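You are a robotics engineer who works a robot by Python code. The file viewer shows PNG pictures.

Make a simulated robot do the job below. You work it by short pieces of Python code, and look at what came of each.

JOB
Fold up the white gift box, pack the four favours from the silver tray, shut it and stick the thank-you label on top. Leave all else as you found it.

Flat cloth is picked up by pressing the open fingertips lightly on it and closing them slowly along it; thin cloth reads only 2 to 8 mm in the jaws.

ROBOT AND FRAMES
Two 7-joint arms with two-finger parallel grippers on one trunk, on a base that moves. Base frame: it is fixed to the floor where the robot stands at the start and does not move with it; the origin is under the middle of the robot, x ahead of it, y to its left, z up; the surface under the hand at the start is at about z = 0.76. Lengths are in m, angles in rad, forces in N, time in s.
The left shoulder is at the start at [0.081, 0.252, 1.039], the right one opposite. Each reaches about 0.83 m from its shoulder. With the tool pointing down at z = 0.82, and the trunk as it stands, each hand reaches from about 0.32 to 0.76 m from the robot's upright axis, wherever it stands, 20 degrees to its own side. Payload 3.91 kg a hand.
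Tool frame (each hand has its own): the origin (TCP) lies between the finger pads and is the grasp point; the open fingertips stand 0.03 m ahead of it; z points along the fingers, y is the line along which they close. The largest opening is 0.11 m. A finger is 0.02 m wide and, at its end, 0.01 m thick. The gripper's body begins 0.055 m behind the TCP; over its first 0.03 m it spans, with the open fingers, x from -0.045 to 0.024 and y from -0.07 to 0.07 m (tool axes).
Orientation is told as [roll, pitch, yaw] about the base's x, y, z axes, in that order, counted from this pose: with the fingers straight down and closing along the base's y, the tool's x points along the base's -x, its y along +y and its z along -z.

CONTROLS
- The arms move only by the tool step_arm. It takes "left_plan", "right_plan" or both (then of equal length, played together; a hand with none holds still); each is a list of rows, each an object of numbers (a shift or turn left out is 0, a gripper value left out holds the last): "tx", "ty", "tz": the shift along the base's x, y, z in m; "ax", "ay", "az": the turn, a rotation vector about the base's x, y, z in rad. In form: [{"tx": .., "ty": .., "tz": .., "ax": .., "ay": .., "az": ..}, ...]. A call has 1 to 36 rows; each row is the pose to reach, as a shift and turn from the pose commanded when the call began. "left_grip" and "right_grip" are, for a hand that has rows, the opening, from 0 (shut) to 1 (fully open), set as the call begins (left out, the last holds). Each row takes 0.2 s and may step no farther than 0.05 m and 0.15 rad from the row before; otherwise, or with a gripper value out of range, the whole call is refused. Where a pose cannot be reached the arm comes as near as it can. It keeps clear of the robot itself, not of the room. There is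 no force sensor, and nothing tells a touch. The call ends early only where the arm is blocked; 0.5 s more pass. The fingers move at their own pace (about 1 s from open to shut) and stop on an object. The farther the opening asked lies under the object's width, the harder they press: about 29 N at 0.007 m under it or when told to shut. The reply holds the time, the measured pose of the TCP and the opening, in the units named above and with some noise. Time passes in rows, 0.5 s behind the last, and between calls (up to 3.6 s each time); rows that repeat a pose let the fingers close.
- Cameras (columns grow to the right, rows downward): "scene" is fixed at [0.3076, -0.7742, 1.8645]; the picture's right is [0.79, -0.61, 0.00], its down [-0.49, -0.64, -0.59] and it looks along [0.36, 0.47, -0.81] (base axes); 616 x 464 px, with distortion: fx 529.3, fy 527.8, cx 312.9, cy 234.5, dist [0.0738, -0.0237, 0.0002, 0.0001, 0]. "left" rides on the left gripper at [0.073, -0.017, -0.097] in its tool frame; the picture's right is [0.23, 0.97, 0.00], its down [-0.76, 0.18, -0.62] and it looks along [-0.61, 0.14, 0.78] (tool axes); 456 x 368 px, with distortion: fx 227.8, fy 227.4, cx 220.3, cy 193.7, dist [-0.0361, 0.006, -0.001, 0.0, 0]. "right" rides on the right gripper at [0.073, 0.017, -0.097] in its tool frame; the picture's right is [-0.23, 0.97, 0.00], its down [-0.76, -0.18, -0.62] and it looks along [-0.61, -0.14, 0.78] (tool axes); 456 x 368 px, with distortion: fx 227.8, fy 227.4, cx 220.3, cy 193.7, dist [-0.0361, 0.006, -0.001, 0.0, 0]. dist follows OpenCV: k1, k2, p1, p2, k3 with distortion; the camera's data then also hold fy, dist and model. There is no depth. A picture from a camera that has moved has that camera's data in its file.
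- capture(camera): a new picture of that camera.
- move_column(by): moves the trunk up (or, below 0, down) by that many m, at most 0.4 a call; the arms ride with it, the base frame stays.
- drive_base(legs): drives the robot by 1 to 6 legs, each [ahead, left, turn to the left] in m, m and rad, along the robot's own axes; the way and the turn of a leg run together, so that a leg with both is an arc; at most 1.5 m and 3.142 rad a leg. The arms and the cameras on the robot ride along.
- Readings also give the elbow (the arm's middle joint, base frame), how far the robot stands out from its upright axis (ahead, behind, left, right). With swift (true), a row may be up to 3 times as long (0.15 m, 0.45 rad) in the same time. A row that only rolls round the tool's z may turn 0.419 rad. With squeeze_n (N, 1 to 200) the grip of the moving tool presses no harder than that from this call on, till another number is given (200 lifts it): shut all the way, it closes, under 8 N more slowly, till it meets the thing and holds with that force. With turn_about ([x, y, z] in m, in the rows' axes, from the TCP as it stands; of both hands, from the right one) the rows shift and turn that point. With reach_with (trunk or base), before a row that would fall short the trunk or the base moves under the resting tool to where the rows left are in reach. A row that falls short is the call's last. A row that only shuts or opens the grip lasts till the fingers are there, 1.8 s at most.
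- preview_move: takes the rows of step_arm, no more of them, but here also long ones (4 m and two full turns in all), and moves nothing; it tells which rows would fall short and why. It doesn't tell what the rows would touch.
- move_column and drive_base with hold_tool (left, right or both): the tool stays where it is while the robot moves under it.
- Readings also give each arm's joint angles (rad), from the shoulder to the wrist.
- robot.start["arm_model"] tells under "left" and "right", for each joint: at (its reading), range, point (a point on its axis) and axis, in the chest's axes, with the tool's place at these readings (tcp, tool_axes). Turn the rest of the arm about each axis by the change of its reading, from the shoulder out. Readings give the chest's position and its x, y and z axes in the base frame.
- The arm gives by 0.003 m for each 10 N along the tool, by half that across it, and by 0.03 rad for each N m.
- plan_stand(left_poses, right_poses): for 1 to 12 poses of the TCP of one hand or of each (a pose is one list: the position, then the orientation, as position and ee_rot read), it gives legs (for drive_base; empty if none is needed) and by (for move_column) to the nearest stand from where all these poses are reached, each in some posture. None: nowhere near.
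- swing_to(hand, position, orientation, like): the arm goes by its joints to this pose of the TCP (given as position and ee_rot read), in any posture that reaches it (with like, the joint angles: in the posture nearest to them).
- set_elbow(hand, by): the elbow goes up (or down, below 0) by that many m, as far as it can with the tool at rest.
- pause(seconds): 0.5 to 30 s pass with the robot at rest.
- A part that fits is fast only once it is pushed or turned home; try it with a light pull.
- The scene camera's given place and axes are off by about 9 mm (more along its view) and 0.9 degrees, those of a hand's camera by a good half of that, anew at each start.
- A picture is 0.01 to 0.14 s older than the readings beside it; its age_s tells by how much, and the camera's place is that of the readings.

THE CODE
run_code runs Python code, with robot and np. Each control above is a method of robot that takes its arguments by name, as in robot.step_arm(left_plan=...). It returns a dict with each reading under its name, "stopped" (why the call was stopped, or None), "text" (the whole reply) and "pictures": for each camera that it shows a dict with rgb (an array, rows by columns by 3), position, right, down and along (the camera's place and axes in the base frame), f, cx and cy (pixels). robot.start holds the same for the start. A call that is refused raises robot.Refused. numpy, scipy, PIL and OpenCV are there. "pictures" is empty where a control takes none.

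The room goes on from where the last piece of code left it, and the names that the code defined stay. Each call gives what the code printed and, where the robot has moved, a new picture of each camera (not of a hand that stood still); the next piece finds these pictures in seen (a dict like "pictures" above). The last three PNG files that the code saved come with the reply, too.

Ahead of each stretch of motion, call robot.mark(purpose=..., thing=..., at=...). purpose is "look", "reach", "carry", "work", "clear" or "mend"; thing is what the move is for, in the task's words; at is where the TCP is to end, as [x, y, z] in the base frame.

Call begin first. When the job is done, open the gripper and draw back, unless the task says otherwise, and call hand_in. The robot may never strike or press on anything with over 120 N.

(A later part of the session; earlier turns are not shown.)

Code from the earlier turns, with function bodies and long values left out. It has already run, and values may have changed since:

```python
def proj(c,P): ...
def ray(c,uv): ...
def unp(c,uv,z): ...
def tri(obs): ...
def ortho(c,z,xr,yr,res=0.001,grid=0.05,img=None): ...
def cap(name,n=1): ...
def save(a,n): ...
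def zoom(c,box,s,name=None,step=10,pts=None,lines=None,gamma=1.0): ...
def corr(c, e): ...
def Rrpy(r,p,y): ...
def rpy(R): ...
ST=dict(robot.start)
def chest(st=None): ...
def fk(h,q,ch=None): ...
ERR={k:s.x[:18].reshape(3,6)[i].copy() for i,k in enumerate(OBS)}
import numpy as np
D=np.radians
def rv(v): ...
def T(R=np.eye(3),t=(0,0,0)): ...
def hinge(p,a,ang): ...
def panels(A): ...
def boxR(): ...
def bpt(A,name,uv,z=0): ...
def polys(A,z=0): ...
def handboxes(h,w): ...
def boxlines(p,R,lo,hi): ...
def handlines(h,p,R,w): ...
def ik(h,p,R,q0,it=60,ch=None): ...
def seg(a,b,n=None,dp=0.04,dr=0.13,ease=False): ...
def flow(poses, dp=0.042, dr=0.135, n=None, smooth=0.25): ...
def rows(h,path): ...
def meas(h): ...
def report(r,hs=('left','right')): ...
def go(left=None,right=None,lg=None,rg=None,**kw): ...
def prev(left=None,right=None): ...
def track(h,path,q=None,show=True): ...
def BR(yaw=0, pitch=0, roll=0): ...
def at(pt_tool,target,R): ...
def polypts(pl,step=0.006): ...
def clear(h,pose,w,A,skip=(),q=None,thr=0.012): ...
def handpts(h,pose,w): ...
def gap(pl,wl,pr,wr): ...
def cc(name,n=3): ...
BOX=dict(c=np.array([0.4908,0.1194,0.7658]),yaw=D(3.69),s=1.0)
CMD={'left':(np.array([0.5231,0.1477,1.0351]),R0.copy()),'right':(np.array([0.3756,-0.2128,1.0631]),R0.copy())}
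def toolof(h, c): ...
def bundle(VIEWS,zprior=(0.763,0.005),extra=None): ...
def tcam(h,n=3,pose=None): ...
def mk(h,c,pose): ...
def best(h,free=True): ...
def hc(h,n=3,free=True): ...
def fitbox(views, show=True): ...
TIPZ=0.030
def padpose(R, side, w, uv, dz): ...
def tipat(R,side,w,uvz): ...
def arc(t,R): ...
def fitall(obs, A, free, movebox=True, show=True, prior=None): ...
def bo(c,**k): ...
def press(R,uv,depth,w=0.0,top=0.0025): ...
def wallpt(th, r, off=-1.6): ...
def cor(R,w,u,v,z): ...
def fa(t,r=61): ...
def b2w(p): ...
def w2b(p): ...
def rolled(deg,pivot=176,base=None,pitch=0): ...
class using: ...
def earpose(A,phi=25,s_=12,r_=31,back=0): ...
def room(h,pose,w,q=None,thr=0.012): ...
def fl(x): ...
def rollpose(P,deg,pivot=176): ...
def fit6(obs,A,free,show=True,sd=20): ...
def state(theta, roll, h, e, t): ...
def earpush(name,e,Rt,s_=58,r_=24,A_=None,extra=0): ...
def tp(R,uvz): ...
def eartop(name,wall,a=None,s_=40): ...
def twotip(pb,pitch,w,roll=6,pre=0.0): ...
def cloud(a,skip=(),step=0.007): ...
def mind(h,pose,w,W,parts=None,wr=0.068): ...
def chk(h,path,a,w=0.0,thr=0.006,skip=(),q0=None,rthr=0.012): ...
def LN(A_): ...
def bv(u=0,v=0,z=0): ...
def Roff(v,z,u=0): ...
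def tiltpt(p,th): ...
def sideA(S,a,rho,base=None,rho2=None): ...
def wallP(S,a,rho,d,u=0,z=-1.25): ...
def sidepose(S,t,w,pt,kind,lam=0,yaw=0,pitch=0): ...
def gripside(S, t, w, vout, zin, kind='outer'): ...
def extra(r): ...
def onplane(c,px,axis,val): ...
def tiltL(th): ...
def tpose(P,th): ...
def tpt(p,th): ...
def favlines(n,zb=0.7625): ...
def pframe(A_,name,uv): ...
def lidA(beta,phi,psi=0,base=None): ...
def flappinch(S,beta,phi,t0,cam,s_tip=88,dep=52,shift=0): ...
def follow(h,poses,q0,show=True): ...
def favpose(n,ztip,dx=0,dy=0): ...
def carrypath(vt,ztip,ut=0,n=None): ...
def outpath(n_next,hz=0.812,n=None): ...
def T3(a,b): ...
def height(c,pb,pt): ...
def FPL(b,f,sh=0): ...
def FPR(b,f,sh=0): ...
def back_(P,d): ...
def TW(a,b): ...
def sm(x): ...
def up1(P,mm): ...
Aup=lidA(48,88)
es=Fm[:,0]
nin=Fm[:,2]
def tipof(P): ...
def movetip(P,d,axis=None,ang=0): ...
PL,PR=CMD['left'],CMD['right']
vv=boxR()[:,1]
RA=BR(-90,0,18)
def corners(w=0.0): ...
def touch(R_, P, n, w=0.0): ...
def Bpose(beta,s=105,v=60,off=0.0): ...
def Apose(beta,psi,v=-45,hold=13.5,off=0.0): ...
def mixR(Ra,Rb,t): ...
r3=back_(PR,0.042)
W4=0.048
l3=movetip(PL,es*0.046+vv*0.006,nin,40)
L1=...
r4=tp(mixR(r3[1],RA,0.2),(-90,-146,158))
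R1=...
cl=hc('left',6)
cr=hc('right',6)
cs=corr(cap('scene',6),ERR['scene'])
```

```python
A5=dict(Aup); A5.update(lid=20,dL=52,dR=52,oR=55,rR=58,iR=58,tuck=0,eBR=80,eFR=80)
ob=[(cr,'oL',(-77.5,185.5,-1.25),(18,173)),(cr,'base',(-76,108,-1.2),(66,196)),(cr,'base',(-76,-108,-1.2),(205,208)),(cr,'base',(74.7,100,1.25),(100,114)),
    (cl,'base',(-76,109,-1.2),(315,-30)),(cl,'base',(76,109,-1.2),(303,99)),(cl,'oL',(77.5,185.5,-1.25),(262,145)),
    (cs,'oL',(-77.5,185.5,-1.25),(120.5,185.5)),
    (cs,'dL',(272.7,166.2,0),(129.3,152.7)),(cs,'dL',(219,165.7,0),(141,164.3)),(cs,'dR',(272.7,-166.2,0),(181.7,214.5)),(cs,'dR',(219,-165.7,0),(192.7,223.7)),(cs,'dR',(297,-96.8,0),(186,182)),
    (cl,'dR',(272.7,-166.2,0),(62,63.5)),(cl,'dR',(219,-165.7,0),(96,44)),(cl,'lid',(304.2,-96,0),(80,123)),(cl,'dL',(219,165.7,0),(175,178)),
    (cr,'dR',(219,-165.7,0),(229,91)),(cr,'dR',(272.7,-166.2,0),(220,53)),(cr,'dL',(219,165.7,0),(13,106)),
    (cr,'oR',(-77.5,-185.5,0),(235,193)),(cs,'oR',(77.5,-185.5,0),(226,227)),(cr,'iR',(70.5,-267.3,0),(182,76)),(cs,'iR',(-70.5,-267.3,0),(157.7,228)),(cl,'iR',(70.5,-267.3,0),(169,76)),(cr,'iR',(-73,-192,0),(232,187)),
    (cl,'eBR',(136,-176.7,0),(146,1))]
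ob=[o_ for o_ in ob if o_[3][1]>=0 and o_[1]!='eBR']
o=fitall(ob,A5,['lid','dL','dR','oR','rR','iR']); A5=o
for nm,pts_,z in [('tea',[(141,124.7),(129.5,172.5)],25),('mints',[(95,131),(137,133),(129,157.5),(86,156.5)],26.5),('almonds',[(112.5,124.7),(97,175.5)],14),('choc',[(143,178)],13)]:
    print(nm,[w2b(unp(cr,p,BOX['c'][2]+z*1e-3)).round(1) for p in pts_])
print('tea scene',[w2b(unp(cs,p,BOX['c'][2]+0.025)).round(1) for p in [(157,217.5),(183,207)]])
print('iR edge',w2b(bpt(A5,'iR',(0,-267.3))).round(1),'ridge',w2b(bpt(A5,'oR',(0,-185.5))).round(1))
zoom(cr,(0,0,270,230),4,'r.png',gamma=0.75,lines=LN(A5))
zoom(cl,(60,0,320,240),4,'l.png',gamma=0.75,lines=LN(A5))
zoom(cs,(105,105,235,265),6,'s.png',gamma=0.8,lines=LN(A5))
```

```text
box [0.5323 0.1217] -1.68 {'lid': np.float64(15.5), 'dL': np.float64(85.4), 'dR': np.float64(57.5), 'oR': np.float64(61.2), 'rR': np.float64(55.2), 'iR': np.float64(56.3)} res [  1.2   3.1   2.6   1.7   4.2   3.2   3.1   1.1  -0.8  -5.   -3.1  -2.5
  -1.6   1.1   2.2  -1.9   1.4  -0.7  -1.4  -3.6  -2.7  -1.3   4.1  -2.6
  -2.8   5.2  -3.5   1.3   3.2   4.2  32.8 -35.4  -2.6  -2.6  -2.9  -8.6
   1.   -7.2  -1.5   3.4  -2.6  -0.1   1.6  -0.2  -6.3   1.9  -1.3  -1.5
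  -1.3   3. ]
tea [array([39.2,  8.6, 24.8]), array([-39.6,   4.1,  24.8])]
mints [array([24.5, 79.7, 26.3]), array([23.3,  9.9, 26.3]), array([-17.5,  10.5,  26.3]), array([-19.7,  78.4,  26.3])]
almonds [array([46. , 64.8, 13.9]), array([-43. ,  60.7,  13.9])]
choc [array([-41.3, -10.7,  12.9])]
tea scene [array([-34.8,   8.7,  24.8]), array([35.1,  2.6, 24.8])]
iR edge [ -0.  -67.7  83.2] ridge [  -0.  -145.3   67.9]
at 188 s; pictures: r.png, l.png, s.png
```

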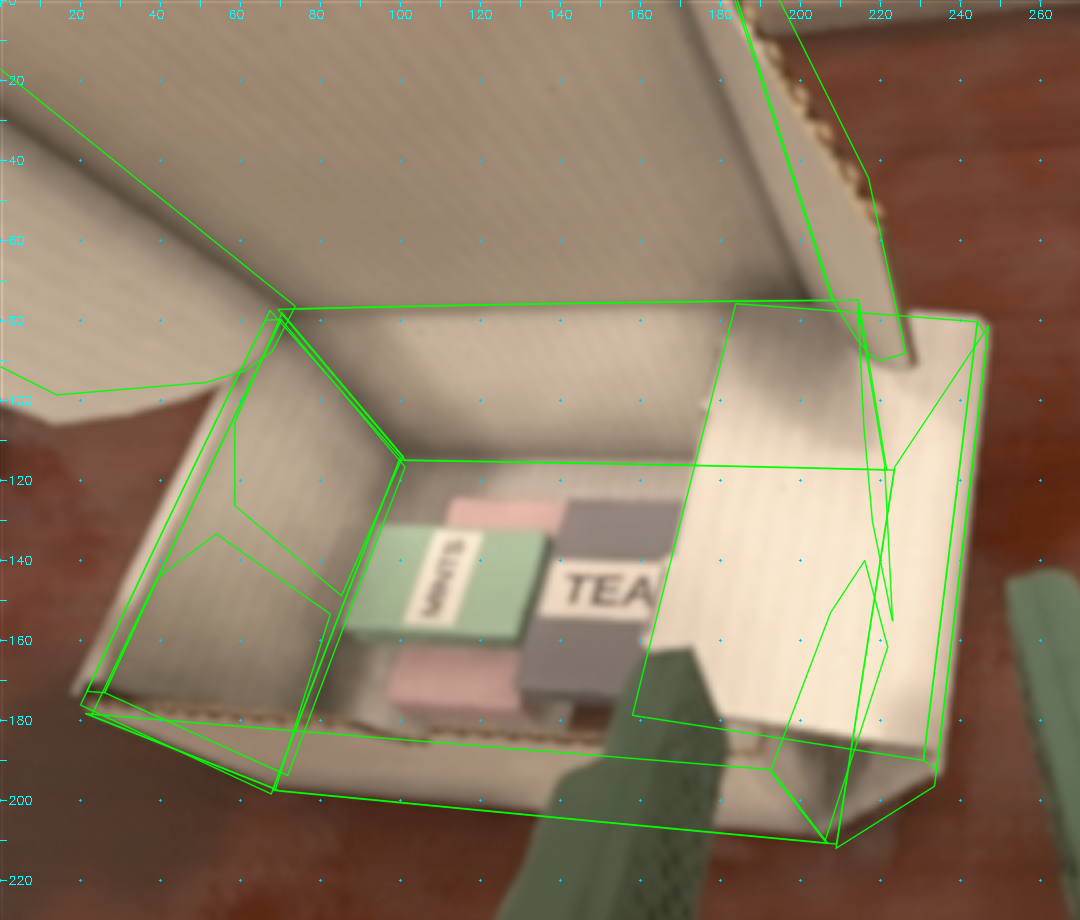

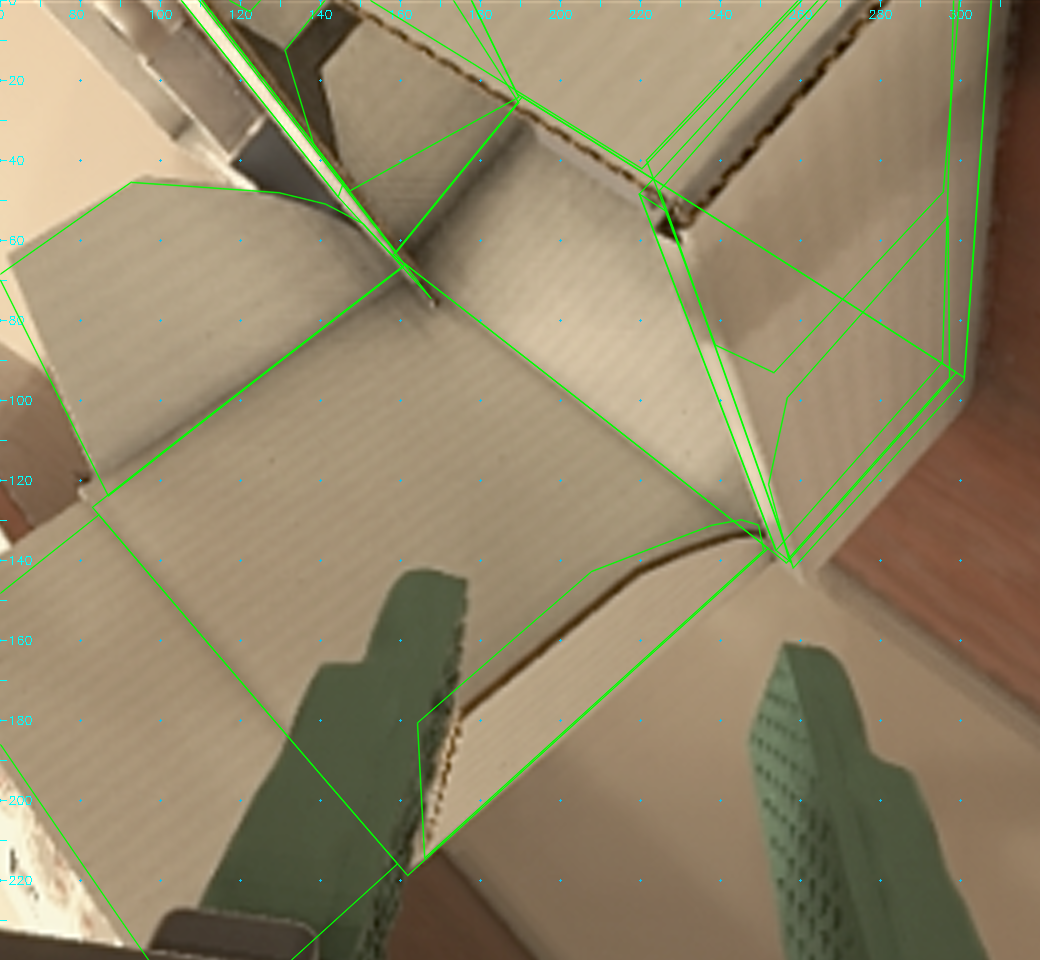

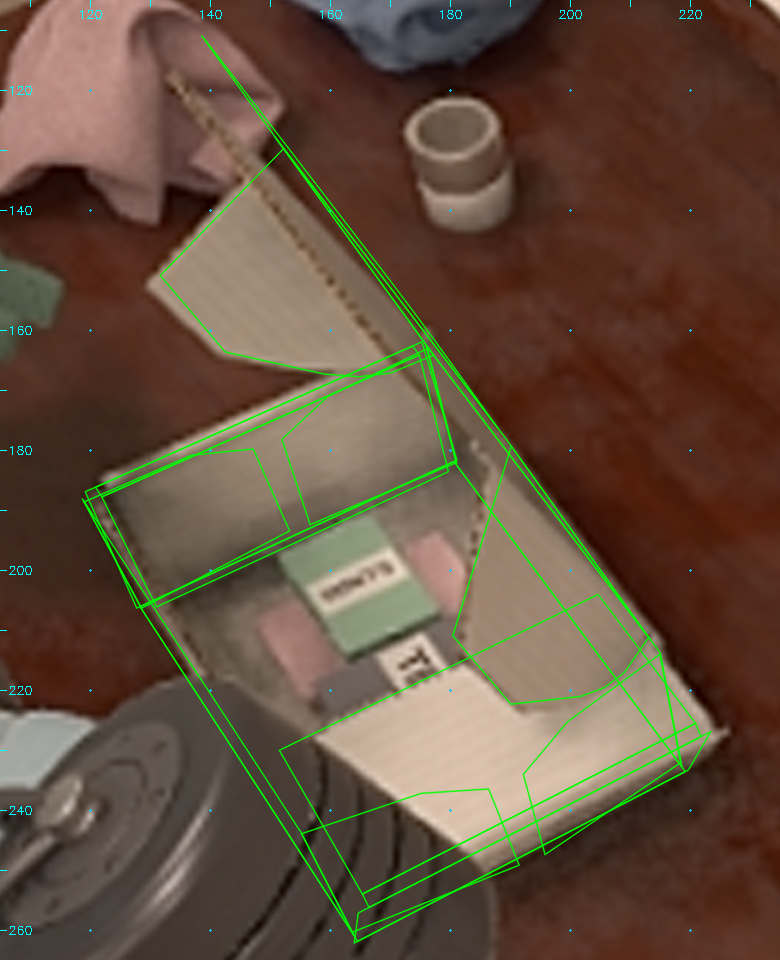

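```python
ob=[o_ for o_ in ob if not (o_[0] is cl and o_[1]=='dL')]+[(cl,'dL',(272.7,166.2,0),(175,178)),(cl,'dL',(219,165.7,0),(220,143)),(cl,'oL',(-77.5,185.5,-1.25),(231,60)),(cs,'tuck',(377,80,0),(133,117))]
o=fitall(ob,A5,['lid','dL','dR','oR','rR','iR','tuck']); A5=o
for nm,pts_,z in [('tea',[(141,124.7),(129.5,172.5)],25),('mints',[(95,131),(137,133),(129,157.5),(86,156.5)],26.5),('almonds',[(112.5,124.7),(97,175.5)],14),('choc',[(143,178)],13)]:
    print(nm,[w2b(unp(cr,p,BOX['c'][2]+z*1e-3)).round(1) for p in pts_])
print('tea scene',[w2b(unp(cs,p,BOX['c'][2]+0.025)).round(1) for p in [(157,217.5),(183,207)]])
print('iR edge',w2b(bpt(A5,'iR',(0,-267.3))).round(1),'ridge',w2b(bpt(A5,'oR',(0,-185.5))).round(1))
zoom(cr,(0,0,270,230),4,'r.png',gamma=0.75,lines=LN(A5))
zoom(cl,(60,0,320,240),4,'l.png',gamma=0.75,lines=LN(A5))
zoom(cr,(100,140,220,215),8,'r2.png',gamma=0.6)
```

```text
box [0.5368 0.1262] -1.56 {'lid': np.float64(21.2), 'dL': np.float64(81.3), 'dR': np.float64(51.2), 'oR': np.float64(56.8), 'rR': np.float64(72.0), 'iR': np.float64(42.6), 'tuck': np.float64(0.3)} res [-0.4 -0.3  1.1 -1.1  1.5 -0.4  1.4 -0.9  2.1 -1.2  0.1  0.9 -0.7 -0.7
 -0.1 -0.6  0.8 -0.8 -0.6 -0.9 -0.2 -0.2 -0.2 -1.  -0.3 -0.1  1.2 -0.1
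  0.9  0.8  0.3 -1.4  0.7  1.7  1.2 -2.3 -0.1  0.3 -0.7 -0.2  2.3 -1.5
 -4.4  1.5  1.2 -0.4 -0.9  0.1  0.2  0.2  0.6 -0.8  1.8 -3.5 -1.5 -1.9]
tea [array([34.8,  3.9, 24.8]), array([-44. ,  -0.4,  24.8])]
mints [array([20.3, 75.1, 26.3]), array([19. ,  5.2, 26.3]), array([-21.8,   6. ,  26.3]), array([-23.9,  73.9,  26.3])]
almonds [array([41.8, 60.1, 13.9]), array([-47.2,  56.2,  13.9])]
choc [array([-45.6, -15.2,  12.9])]
tea scene [array([-39.2,   4.2,  24.8]), array([30.7, -2. , 24.8])]
iR edge [  0.  -71.9  81.2] ridge [  -0.  -150.5   64.8]
at 188 s; pictures: r.png, l.png, r2.png
```

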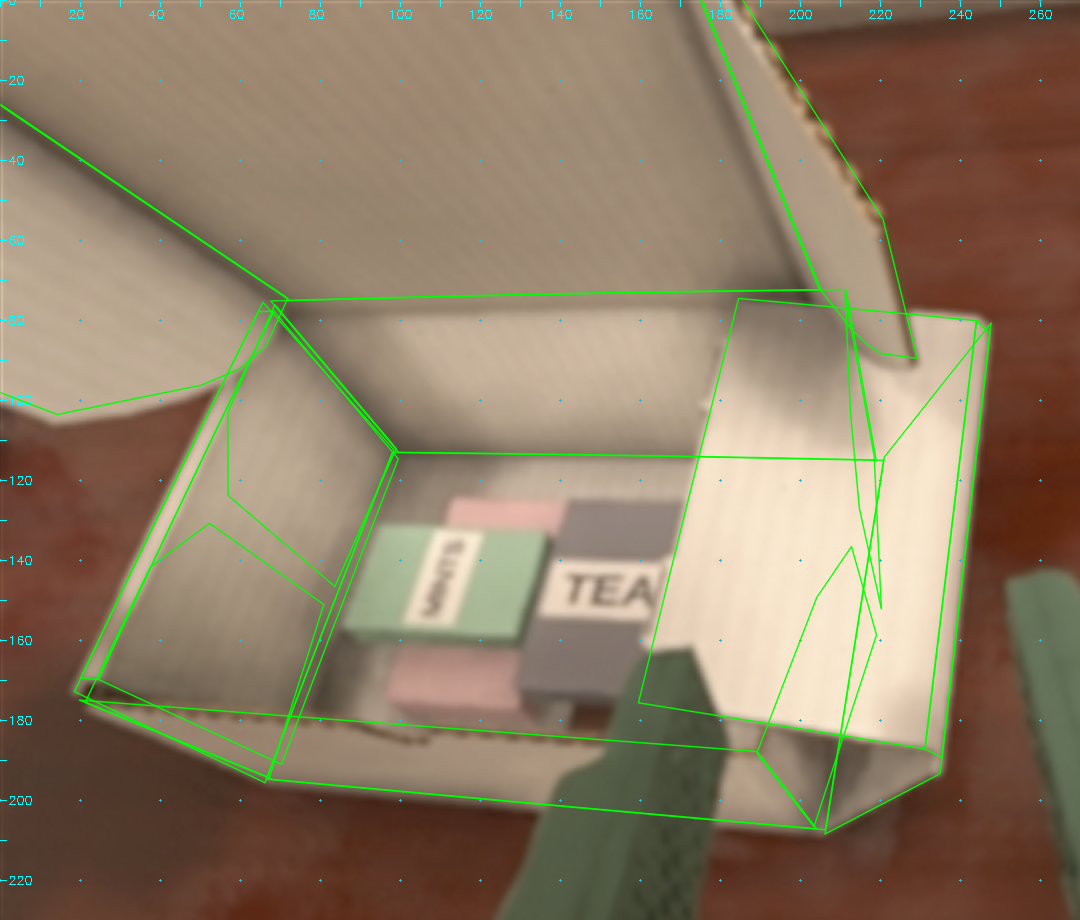

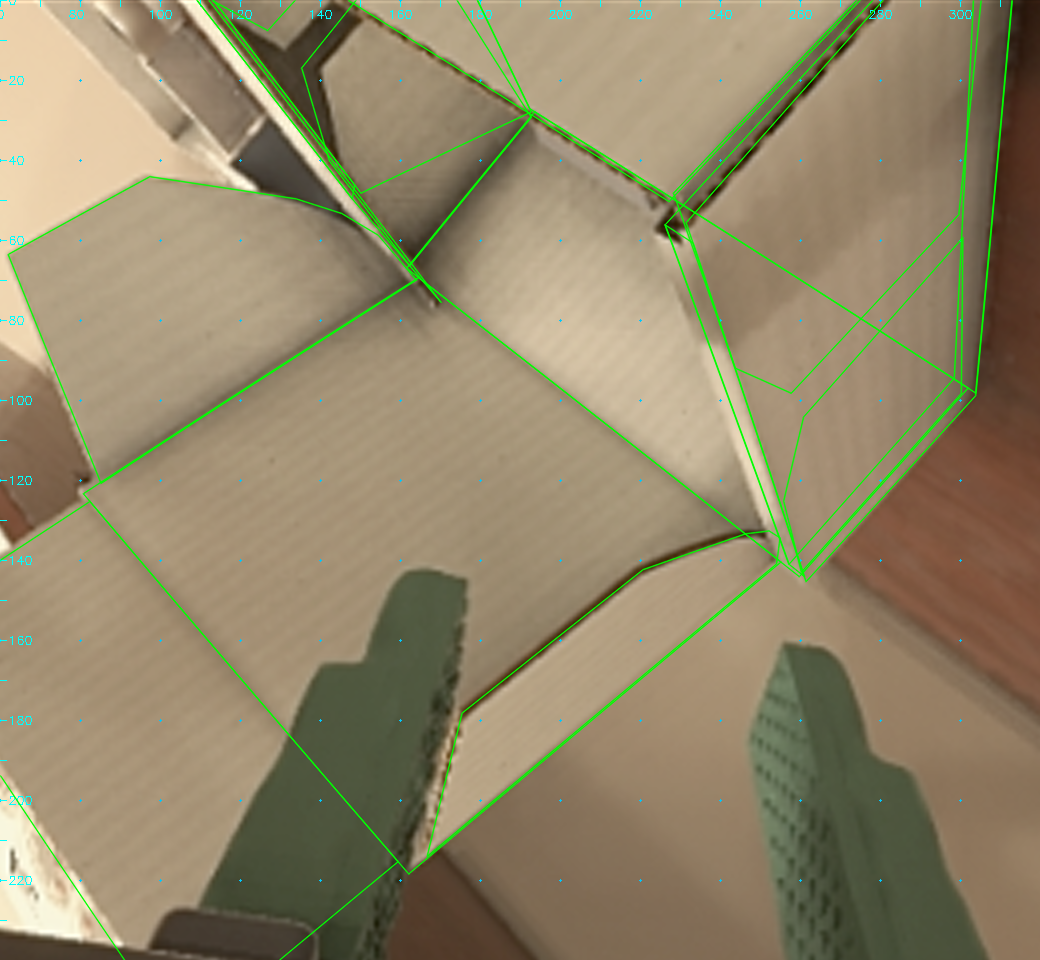

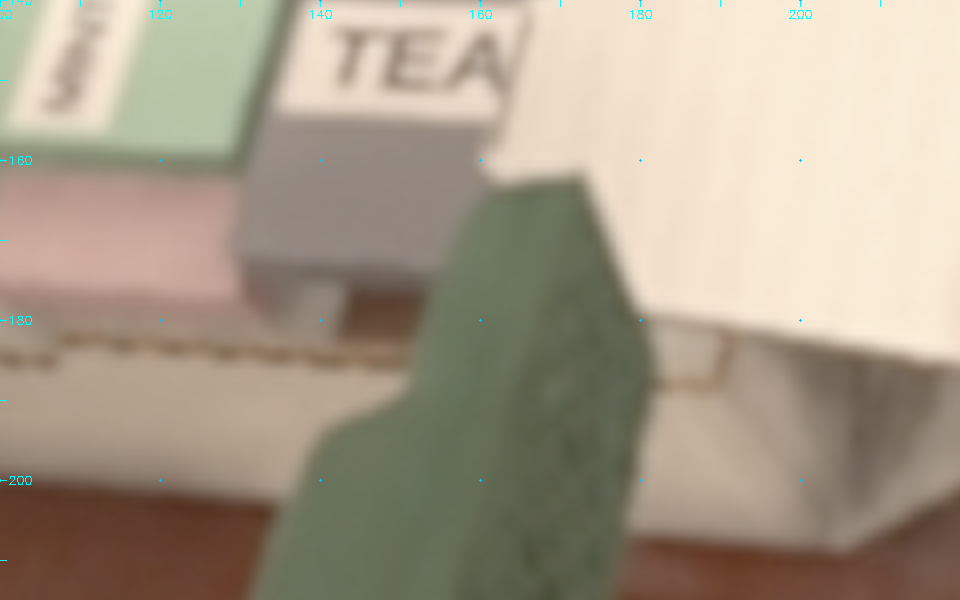

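```python
Aup=dict(A5); Aup['eBR']=84; Aup['eFR']=84
bN=Aup['lid']+Aup['B']-90; fN=Aup['dL']; print(bN,fN)
gl=FPL(bN,fN); preL=back_(gl,0.052)
PL,PR=CMD['left'],CMD['right']
wayL=[PL,tp(mixR(PL[1],gl[1],0.35),(-70,140,175)),tp(mixR(PL[1],gl[1],0.8),(-45,115,200)),preL]
pL=flow(wayL,n=12,smooth=0.12)
RPu=BR(0,-8,-24)
pushS=tp(RPu,(-6,-83,7)); pushE=tp(RPu,(-6,-62,7)); hovP=back_(pushS,0.105)
Rmid=BR(-85,-25,0)
wayR=[PR,tp(BR(-130,-42,0),(-90,-140,170)),tp(Rmid,(-85,-115,175))]
pR=flow(wayR,n=12,smooth=0.12)
for Q_,P_ in zip(pL,pR): print(w2b(tipof(Q_)).round(0),fl(clear('left',Q_,0.03,Aup,thr=0.012)),'|',w2b(tipof(P_)).round(0),fl(clear('right',P_,0.0,Aup,thr=0.012)),gap(Q_,0.03,P_,0.0))
print(robot.preview_move(left_plan=rows('left',pL),right_plan=rows('right',pR))['text'])
Ao=dict(Aup); Ao.update(lid=-6+90-Aup['B'],dL=55,rR=74,iR=36)
holdL=FPL(-6,55)
for nm,P_ in [('hov',hovP),('S',pushS),('E',pushE)]:
    print(nm,w2b(tipof(P_)).round(0),fl(clear('right',P_,0.0,Ao,thr=0.015)),gap(holdL,0.003,P_,0.0))
print(robot.preview_move(left_plan=rows('left',[pL[-1],gl,holdL,holdL,holdL]),right_plan=rows('right',[pR[-1],tp(BR(-10,-12,-18),(-30,-55,130)),hovP,pushS,pushE]))['text'])
```

```text
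19.653835387036565 81.30751223378554
[-67. 143. 141.] [] | [ -94. -145.  159.] [] 232.0
[-68. 142. 151.] [] | [ -93. -143.  161.] [] 220.3
[-69. 141. 162.] [] | [ -92. -142.  163.] [] 210.6
[-70. 140. 172.] [] | [ -91. -141.  166.] [] 202.7
[-66. 136. 179.] [] | [ -90. -140.  169.] [] 179.0
[-60. 131. 184.] [] | [ -89. -138.  170.] [] 152.2
[-55. 125. 189.] [] | [ -88. -133.  171.] [] 129.7
[-50. 120. 195.] [] | [ -88. -128.  172.] [] 109.6
[-44. 115. 199.] [] | [ -87. -124.  173.] [] 91.8
[-35. 110. 195.] [] | [ -86. -120.  174.] [] 74.0
[-27. 107. 191.] [] | [ -85. -116.  175.] [] 58.1
[-24. 105. 189.] [] | [ -85. -115.  175.] [] 52.3
every row is in reach
hov [-21. -41. 101.] [] -8.8
S [ -6. -83.   7.] [('base', 'f+', 1.9), ('base', 'f-', 6.1), ('F', 'cam', 13.2), ('iR', 'g-', 5.7), ('iR', 'body', 3.3)] 30.7
E [ -6. -62.   7.] [('base', 'f+', 2.6), ('base', 'f-', 6.0), ('F', 'cam', 13.4), ('iR', 'body', 11.9)] 16.3
right hand would fall short: row 3, 4 (row 3: the arm would meet the robot's body; short by 0.034 m and 0.244 rad; another posture of the arm reaches the last pose; with reach_with the robot looks for a place from which the rows are in reach)
at 188 s; pictures: scene
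```

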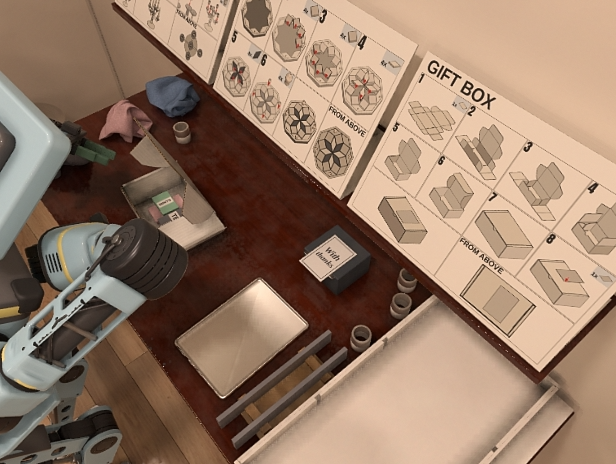

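```python
RPu=BR(0,-26,-24)
pushS=tp(RPu,(-3,-84,9.5)); pushE=tp(RPu,(-3,-62.5,9.5)); hovP=back_(pushS,0.105)
wayL=[PL,tp(mixR(PL[1],RPu,0.3),(-80,105,135)),tp(mixR(PL[1],RPu,0.8),(-68,10,118)),hovP]
pL=flow(wayL,n=10,smooth=0.12)
inn=seg(hovP,pushS,n=5,ease=True)
for Q_ in pL+inn+[pushE]: print(w2b(tipof(Q_)).round(0),fl(clear('left',Q_,0.0,Aup,thr=0.014)),gap(Q_,0.0,PR,0.048))
print(robot.preview_move(left_plan=rows('left',pL+inn+[pushE]))['text'])
# clearance of the finger from the stack at the start of the push
def faceV(P,z,side):
    out=[]
    for lam0,lam1,th in [(0,22,10),(22,85,14)]:
        for lam in np.linspace(lam0,lam1,40):
            for x in (-10,10):
                p=w2b(P[0]+P[1]@np.array([x*1e-3,side*th*1e-3,TIPZ-lam*1e-3]))
                if p[2]<=z: out.append(p[1])
    return max(out) if side>0 else min(out)
print([ (round(faceV(P_,13,1),1),round(faceV(P_,25,1),1)) for P_ in (pushS,pushE)])
for P_ in inn[:-1]:
    try: print(round(faceV(P_,25,1),1))
    except: pass
```

```text
[-70. 134. 135.] [] 226.4
[-76. 117. 135.] [] 203.0
[-79.  97. 134.] [] 177.8
[-76.  73. 129.] [] 149.1
[-73.  49. 125.] [] 121.2
[-70.  25. 121.] [] 95.1
[-65.   2. 115.] [] 74.7
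[-58. -20. 106.] [] 56.7
[-51. -38.  98.] [] 36.7
[-49. -46.  95.] [] 29.6
[-40. -54.  78.] [('iR', 'f-', 8.6)] 20.9
[-30. -61.  61.] [('iR', 'f-', 8.5), ('iR', 'g-', 4.8)] 19.0
[-21. -69.  44.] [('F', 'body', 0.2), ('iR', 'f-', 10.6), ('iR', 'g-', 0.5)] 19.2
[-12. -76.  27.] [('F', 'body', 0.2), ('F', 'body2', 13.6), ('iR', 'g-', 0.5), ('iR', 'body', 14.0)] 27.7
[ -3. -84.  10.] [('base', 'f+', 2.2), ('base', 'f-', 6.0), ('F', 'body', 5.1), ('F', 'body2', 0.0), ('iR', 'g-', 0.5), ('iR', 'body', 0.0)] 35.9
[ -3. -62.  10.] [('base', 'f+', 1.9), ('base', 'f-', 5.9), ('F', 'body', 5.1), ('F', 'body2', 0.0), ('iR', 'body', 4.7)] 49.5
every row is in reach
[(np.float64(-71.6), np.float64(-62.2)), (np.float64(-50.1), np.float64(-40.7))]
-66.4
at 188 s; pictures: scene
```

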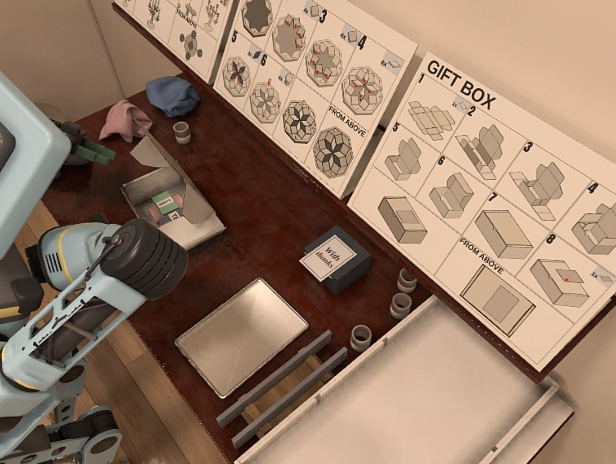

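```python
q0=np.array(ST['left_joint angles'])
qh=follow('left',[PL]+pL,q0,show=False)[-1][0]
res_=[]
for u0 in (2,10,16):
  for pit in (-12,-17,-22):
    for rol in (-19,-23):
        R_=BR(0,pit,rol)
        zt_=4.5+10*(abs(np.sin(D(pit)))+abs(np.sin(D(rol))))
        S_=tp(R_,(u0,-80,zt_)); 
        dv=-66.0-faceV(S_,13,1); S_=tp(R_,(u0,-80+dv,zt_))
        E_=tp(R_,(u0,-80+dv+(-38.5-faceV(S_,25,1)),zt_))
        worst=[]
        for P_ in (back_(S_,0.09),back_(S_,0.05),back_(S_,0.025),S_,E_,back_(E_,0.09)):
            q,_=ik('left',P_[0],P_[1],qh)
            worst+=[x for x in fl(clear('left',P_,0.0,Aup,skip=('base',),q=q,thr=0.012))]
        d_={}
        for a,b,c_ in worst: d_[(a,b)]=min(d_.get((a,b),99),c_)
        print(u0,pit,rol,round(-80+dv,1),round(faceV(S_,25,1),1),{k:v for k,v in d_.items() if v<10})
```

```text
2 -12 -19 -77.6 -58.1 {('tuck', 'wrist'): -4.4, ('tuck', 'forearm'): 3.6, ('iR', 'f-'): 8.3, ('iR', 'g-'): 0.3, ('lid', 'wrist'): 3.7, ('dR', 'body'): 7.6, ('iR', 'body'): 8.7}
2 -12 -23 -77.8 -56.8 {('tuck', 'wrist'): -3.0, ('tuck', 'forearm'): 5.0, ('iR', 'g-'): 4.7, ('lid', 'wrist'): 4.4}
2 -17 -19 -77.2 -57.7 {('iR', 'f-'): 8.4, ('iR', 'g-'): 0.4, ('iR', 'body'): 5.7}
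2 -17 -23 -77.3 -56.9 {('iR', 'g-'): 4.8, ('iR', 'body'): 7.6}
2 -22 -19 -76.9 -57.9 {('iR', 'f-'): 8.4, ('iR', 'g-'): 0.4, ('F', 'body2'): 9.2, ('iR', 'body'): 2.2}
2 -22 -23 -77.1 -56.7 {('iR', 'g-'): 4.6, ('F', 'body2'): 6.9, ('iR', 'body'): 4.1}
10 -12 -19 -77.6 -58.1 {('tuck', 'body2'): 6.2, ('tuck', 'wrist'): -11.9, ('tuck', 'forearm'): -4.0, ('dR', 'body'): 2.9, ('iR', 'f-'): 8.3, ('iR', 'g-'): 0.3, ('lid', 'wrist'): -4.3, ('lid', 'forearm'): 3.7, ('iR', 'body'): 8.6}
10 -12 -23 -77.8 -56.8 {('tuck', 'body2'): 7.2, ('tuck', 'wrist'): -11.1, ('tuck', 'forearm'): -3.1, ('iR', 'g-'): 4.7, ('lid', 'wrist'): -3.5, ('lid', 'forearm'): 4.5, ('dR', 'body'): 8.1, ('dL', 'forearm'): 9.4}
10 -17 -19 -77.2 -57.7 {('iR', 'f-'): 8.4, ('iR', 'g-'): 0.4, ('dR', 'body'): 7.9, ('iR', 'body'): 5.9}
10 -17 -23 -77.3 -56.9 {('iR', 'g-'): 4.8, ('iR', 'body'): 7.8}
10 -22 -19 -76.9 -57.9 {('iR', 'f-'): 8.4, ('iR', 'g-'): 0.4, ('iR', 'body'): 2.7}
10 -22 -23 -77.1 -56.7 {('iR', 'g-'): 4.6, ('iR', 'body'): 4.6}
16 -12 -19 -77.6 -58.1 {('lid', 'body'): 7.6, ('lid', 'body2'): 9.2, ('tuck', 'body'): 6.1, ('tuck', 'body2'): 0.6, ('tuck', 'wrist'): -17.6, ('tuck', 'forearm'): -9.7, ('lid', 'wrist'): -10.3, ('dR', 'body'): 0.0, ('iR', 'f-'): 8.3, ('iR', 'g-'): 0.3, ('lid', 'forearm'): -2.2, ('iR', 'body'): 8.5}
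16 -12 -23 -77.8 -56.8 {('lid', 'body'): 7.8, ('lid', 'body2'): 9.3, ('tuck', 'body'): 6.2, ('tuck', 'body2'): 1.6, ('tuck', 'wrist'): -17.1, ('tuck', 'forearm'): -9.1, ('lid', 'wrist'): -9.4, ('iR', 'g-'): 4.7, ('lid', 'forearm'): -1.4, ('dR', 'body'): 4.7, ('dL', 'forearm'): 6.5}
16 -17 -19 -77.2 -57.7 {('tuck', 'wrist'): 5.4, ('iR', 'f-'): 8.4, ('iR', 'g-'): 0.4, ('dR', 'body'): 4.3, ('lid', 'wrist'): 8.6, ('iR', 'body'): 5.8}
16 -17 -23 -77.3 -56.9 {('tuck', 'wrist'): 7.4, ('iR', 'g-'): 4.8, ('lid', 'wrist'): 9.5, ('dR', 'body'): 9.7, ('iR', 'body'): 7.8}
16 -22 -19 -76.9 -57.9 {('iR', 'f-'): 8.4, ('iR', 'g-'): 0.4, ('dR', 'body'): 9.3, ('iR', 'body'): 2.7}
16 -22 -23 -77.1 -56.7 {('iR', 'g-'): 4.6, ('iR', 'body'): 4.5}
at 188 s; pictures: none, as the robot has not moved
```

```python
RPu=BR(0,-18,-23); zt_=11.3
pushS=tp(RPu,(2,-78.5,zt_)); pushE=tp(RPu,(2,-59.0,zt_)); hovP=back_(pushS,0.10)
wayL=[PL,tp(mixR(PL[1],RPu,0.3),(-80,108,138)),tp(mixR(PL[1],RPu,0.8),(-58,15,122)),hovP]
pL=flow(wayL,n=11,smooth=0.12)
RW1=tp(BR(-100,-32,18),(-75,-200,165)); RW2=tp(BR(0,-12,38),(-25,-200,105))
pR=flow([PR,tp(BR(-135,-45,8),(-90,-180,165)),RW1],n=11,smooth=0.12)
pRb=seg(RW1,RW2,n=14)
qs=follow('left',[PL]+pL,q0,show=False)
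for (q,_),Q_,P_ in zip(qs[1:],pL,pR): print(w2b(tipof(Q_)).round(0),fl(clear('left',Q_,0.02,Aup,q=q,thr=0.012)),'|',w2b(tipof(P_)).round(0),fl(clear('right',P_,0.048,Aup,thr=0.012)),gap(Q_,0.02,P_,0.048))
for P_ in pRb[::3]+[RW2]: print(fl(clear('right',P_,0.048,Aup,thr=0.015)),fl(room('right',P_,0.048)),gap(pushS,0,P_,0.048))
t_=robot.preview_move(left_plan=rows('left',pL),right_plan=rows('right',pR))['text']; print(t_)
assert 'every row is in reach' in t_
robot.mark(purpose="mend",thing="tea and chocolate, in the way of the right inner wall",at=pushS[0].tolist())
r=go(left=pL,right=pR,lg=0.0)
cl=hc('left',4); cr=hc('right',3); cs=corr(cap('scene',3),ERR['scene'])
def bl(pts): return np.array([b2w(np.array(p,float)) for p in pts])
guide=[bl([(-45,-62.6,13),(50,-62.6,13)]),bl([(-44,-52,25),(35,-52,25)]),np.array([tipof(hovP),tipof(pushS)])]
zoom(cl,(0,0,456,368),2,'l.png',lines=guide,gamma=0.7)
```

```text
[-69. 136. 136.] [] | [ -94. -149.  159.] [] 231.9
[-74. 123. 137.] [] | [ -93. -156.  160.] [] 219.1
[-79. 108. 137.] [] | [ -92. -164.  162.] [] 206.4
[-75.  88. 134.] [] | [ -91. -171.  163.] [] 188.8
[-70.  66. 131.] [] | [ -90. -179.  165.] [] 171.5
[-65.  45. 127.] [] | [ -87. -183.  165.] [] 158.3
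[-60.  24. 123.] [] | [ -84. -187.  165.] [] 147.7
[-52.   3. 117.] [] | [ -81. -191.  165.] [] 134.9
[-41. -18. 108.] [] | [ -78. -195.  165.] [] 121.7
[-32. -34. 101.] [] | [ -76. -198.  165.] [] 115.0
[-29. -42.  98.] [] | [ -75. -200.  165.] [] 110.5
[] [] 92.6
[] [] 91.3
[] [] 79.9
[] [] 69.6
[] [] 62.8
[] [] 62.0
every row is in reach
left t 190.7 pos [0.498  0.0964 0.887 ] err mm [ 0.2 -0.1 -0.1] rot err deg [ 0.3 -0.  -0.2] w 0.0003 q [2.265, 0.763, -1.662, 2.103, 1.401, -1.068, 1.435]
right t 190.7 pos [ 0.4411 -0.0803  0.9521] err mm [ 1.4  0.3 -0.3] rot err deg [0.  0.1 0.2] w 0.0482 q [2.656, 0.646, -1.84, 2.384, -1.908, 1.157, 0.586]
["left joints allow a turn about the tool's z of: [4.363, -1.571]", "right joints allow a turn about the tool's z of: [2.793, -3.665]"]
at 191 s; pictures: scene, right, left, l.png
```

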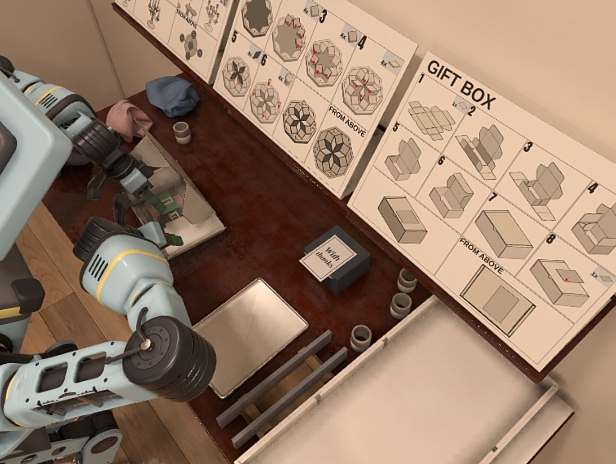

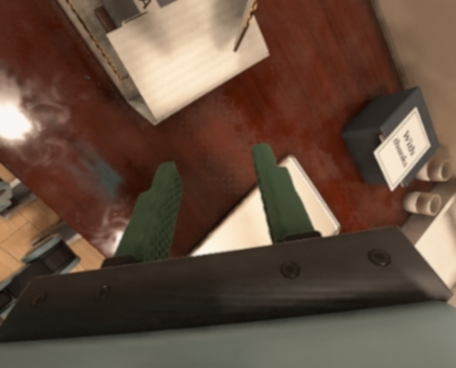

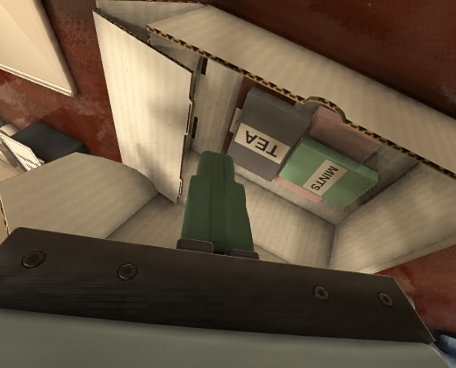

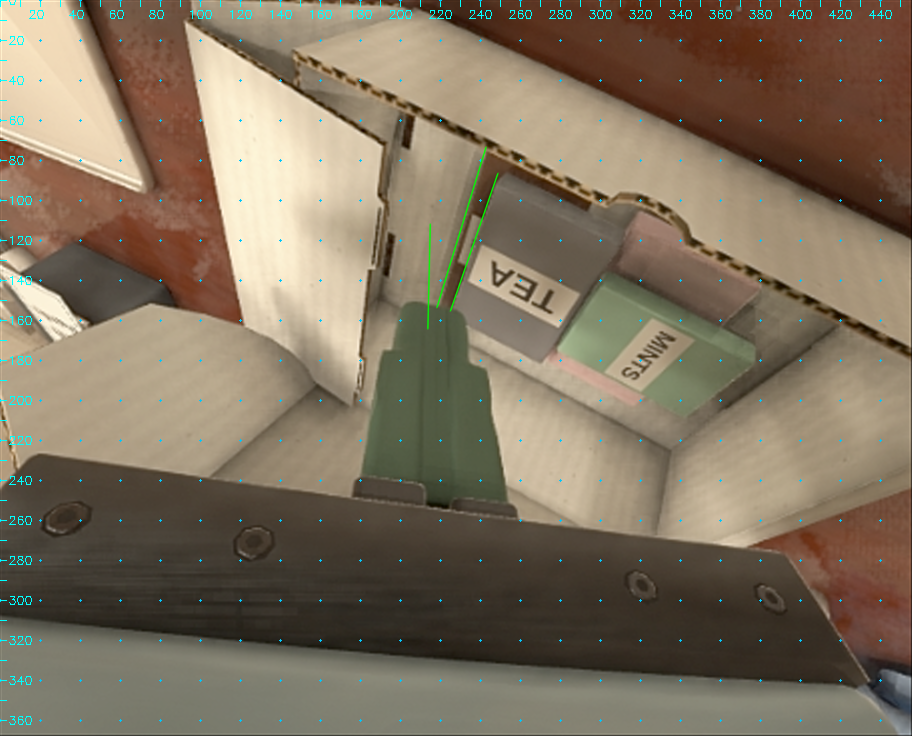

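```python
crL1=cr; clL1=cl
inn=[back_(pushS,d) for d in (0.085,0.06,0.035,0.013,0.002)]
psh=[pushS]+seg(pushS,pushE,n=4)
offE=(pushE[0]+bv(0,-3,1),pushE[1])
out_=[offE]+[back_(offE,d) for d in (0.02,0.05,0.085)]
pL=inn+psh+out_
print(len(pL),len(pRb))
t_=robot.preview_move(left_plan=rows('left',pL),right_plan=rows('right',pRb))['text']; print(t_)
assert 'every row is in reach' in t_
robot.mark(purpose="mend",thing="tea and chocolate, in the way of the right inner wall",at=pushE[0].tolist())
r=go(left=pL,right=pRb)
cl=hc('left',4); cr=hc('right',3); cs=corr(cap('scene',3),ERR['scene'])
guide=[bl([(-45,-57.6,13),(50,-57.6,13)]),bl([(-44,-43.8,25),(35,-43.8,25)]),bl([(-44,92,26),(44,92,26)])]
zoom(cl,(0,0,456,368),2,'l.png',lines=guide+LN(Aup),gamma=0.7)
zoom(cr,(0,0,456,368),2,'r.png',lines=LN(Aup),gamma=0.7)
```

```text
14 14
every row is in reach
left t 194.0 pos [0.5021 0.1089 0.8754] err mm [-0.7  1.5  0.4] rot err deg [ 0.2 -0.  -0.3] w 0.0003 q [2.253, 0.791, -1.684, 2.096, 1.391, -1.04, 1.4]
right t 194.0 pos [ 0.4996 -0.0924  0.891 ] err mm [0.2 0.1 0.2] rot err deg [ 0.3 -0.1  0.2] w 0.0482 q [2.546, 0.785, -2.061, 2.066, -1.388, 0.569, -1.876]
["left joints allow a turn about the tool's z of: [4.363, -1.571]", "right joints allow a turn about the tool's z of: [5.411, -1.047]"]
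at 194 s; pictures: scene, right, left, l.png, r.png
```

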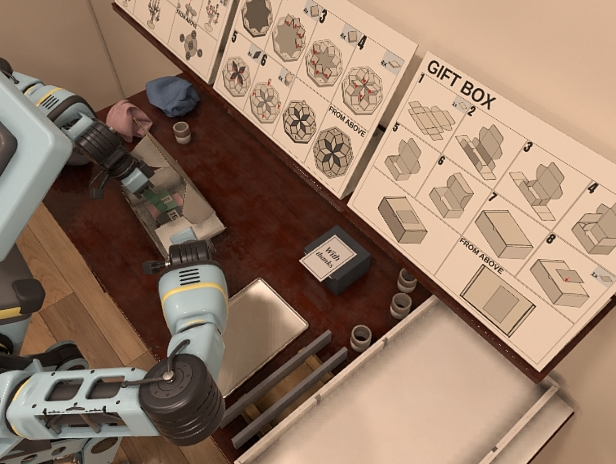

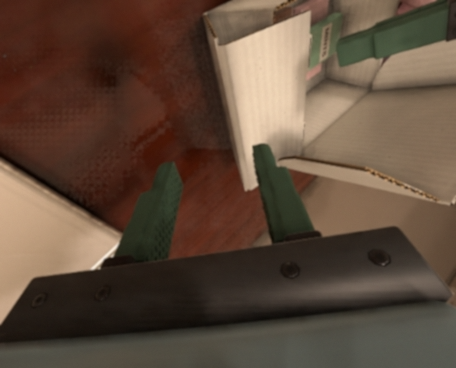

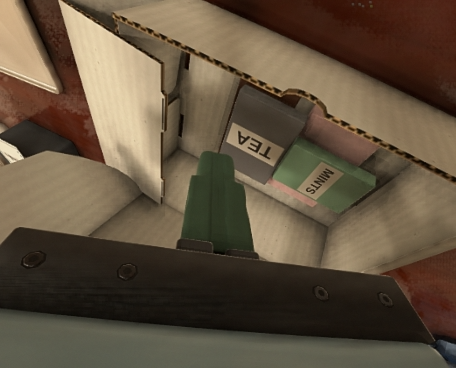

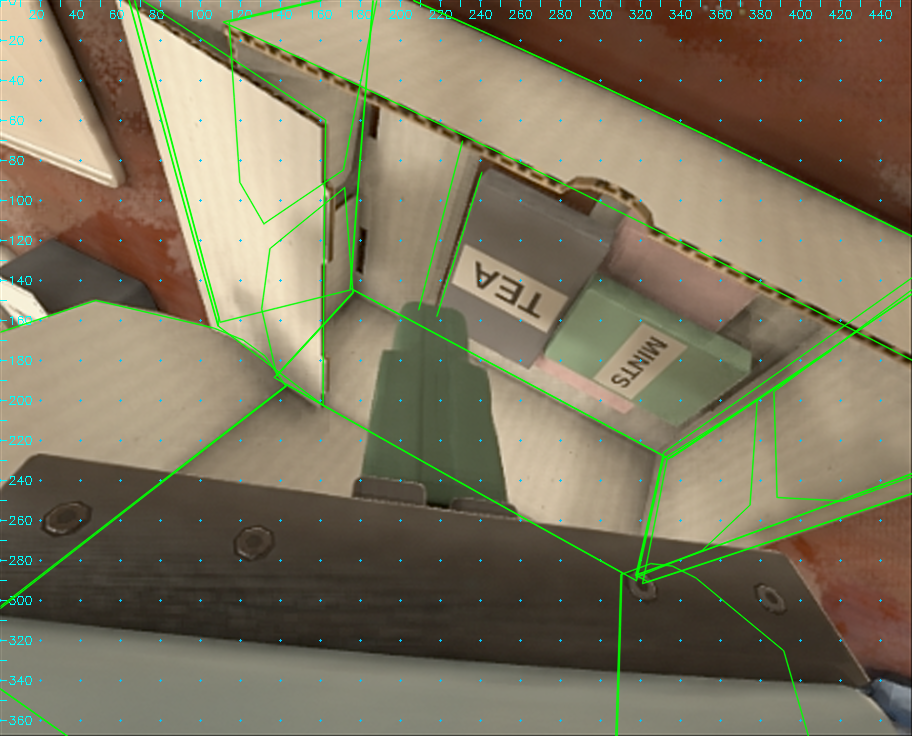

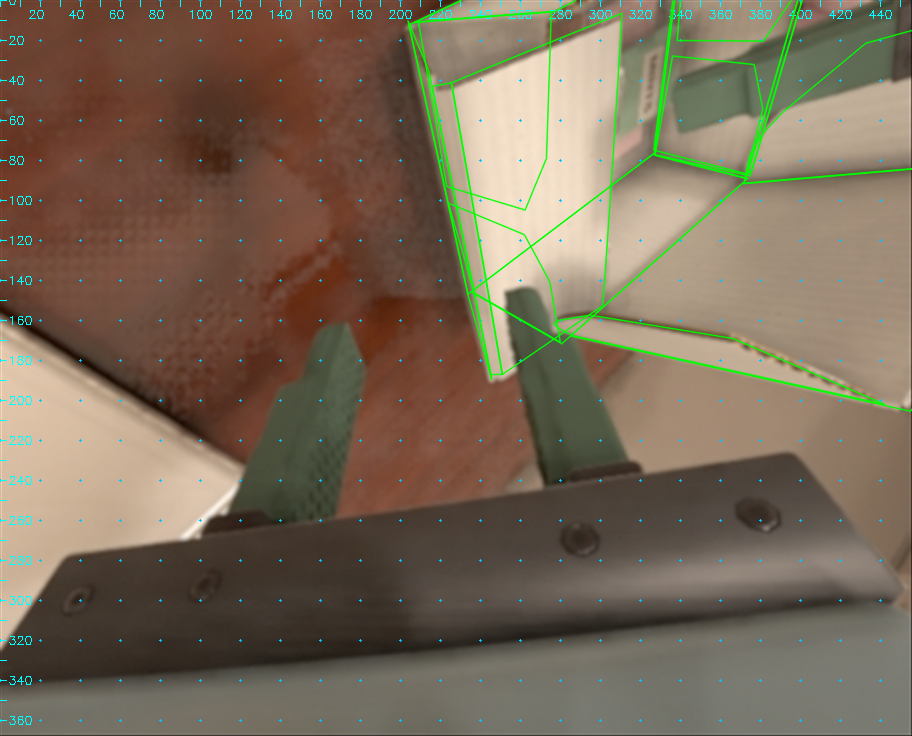

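```python
PL=CMD['left']; q0=np.array(ST['left_joint angles'])
gl=FPL(bN,fN); preL=back_(gl,0.05)
wayL=[PL,tp(mixR(PL[1],gl[1],0.25),(-45,5,135)),tp(mixR(PL[1],gl[1],0.75),(-52,75,190)),(preL[0]+bv(-6,-4,8),preL[1]),back_(gl,0.035)]
pL=flow(wayL,n=8,smooth=0.12)+[back_(gl,0.018),back_(gl,0.005),gl]
qs=follow('left',[PL]+pL,q0,show=False)
ok=True
for (q,_),Q_ in zip(qs[1:],pL):
    c_=fl(clear('left',Q_,0.028,Aup,q=q,thr=0.012)); print(w2b(tipof(Q_)).round(0),c_,gap(Q_,0.028,CMD['right'],0.048))
    ok&=all(x[2]>6 for x in c_)
t_=robot.preview_move(left_plan=rows('left',pL))['text']; print(t_)
assert ok and 'every row is in reach' in t_
robot.mark(purpose="mend",thing="left dust flap (to lift the lid)",at=gl[0].tolist())
r=go(left=pL,lg=0.028/0.11)
cl=hc('left',4)
zoom(cl,(0,0,456,368),2,'l.png',lines=LN(Aup),gamma=0.7)
```

```text
[-30. -21.  99.] [] 130.5
[-40.  -3. 124.] [] 147.5
[-46.  19. 146.] [] 170.2
[-49.  45. 166.] [] 193.4
[-51.  71. 187.] [] 216.6
[-35.  95. 194.] [] 231.7
[-21. 104. 183.] [] 235.3
[-16. 105. 174.] [] 235.3
[ -8. 105. 159.] [] 233.2
[ -2. 104. 148.] [] 231.4
[ -0. 104. 143.] [] 229.9
every row is in reach
left t 196.7 pos [0.5253 0.2322 0.9324] err mm [-0.5 -0.1 -0.4] rot err deg [-0.  -0.1  0.1] w 0.0282 q [2.44, 0.965, -1.724, 2.136, 1.316, -1.337, 1.03]
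right t 196.7 pos [ 0.4995 -0.0923  0.8908] err mm [ 0.1  0.2 -0. ] rot err deg [ 0.3 -0.1  0.2] w 0.0482 q [2.539, 0.782, -2.066, 2.065, -1.396, 0.562, -1.871]
["left joints allow a turn about the tool's z of: [4.014, -1.92]"]
at 197 s; pictures: scene, left, l.png
```

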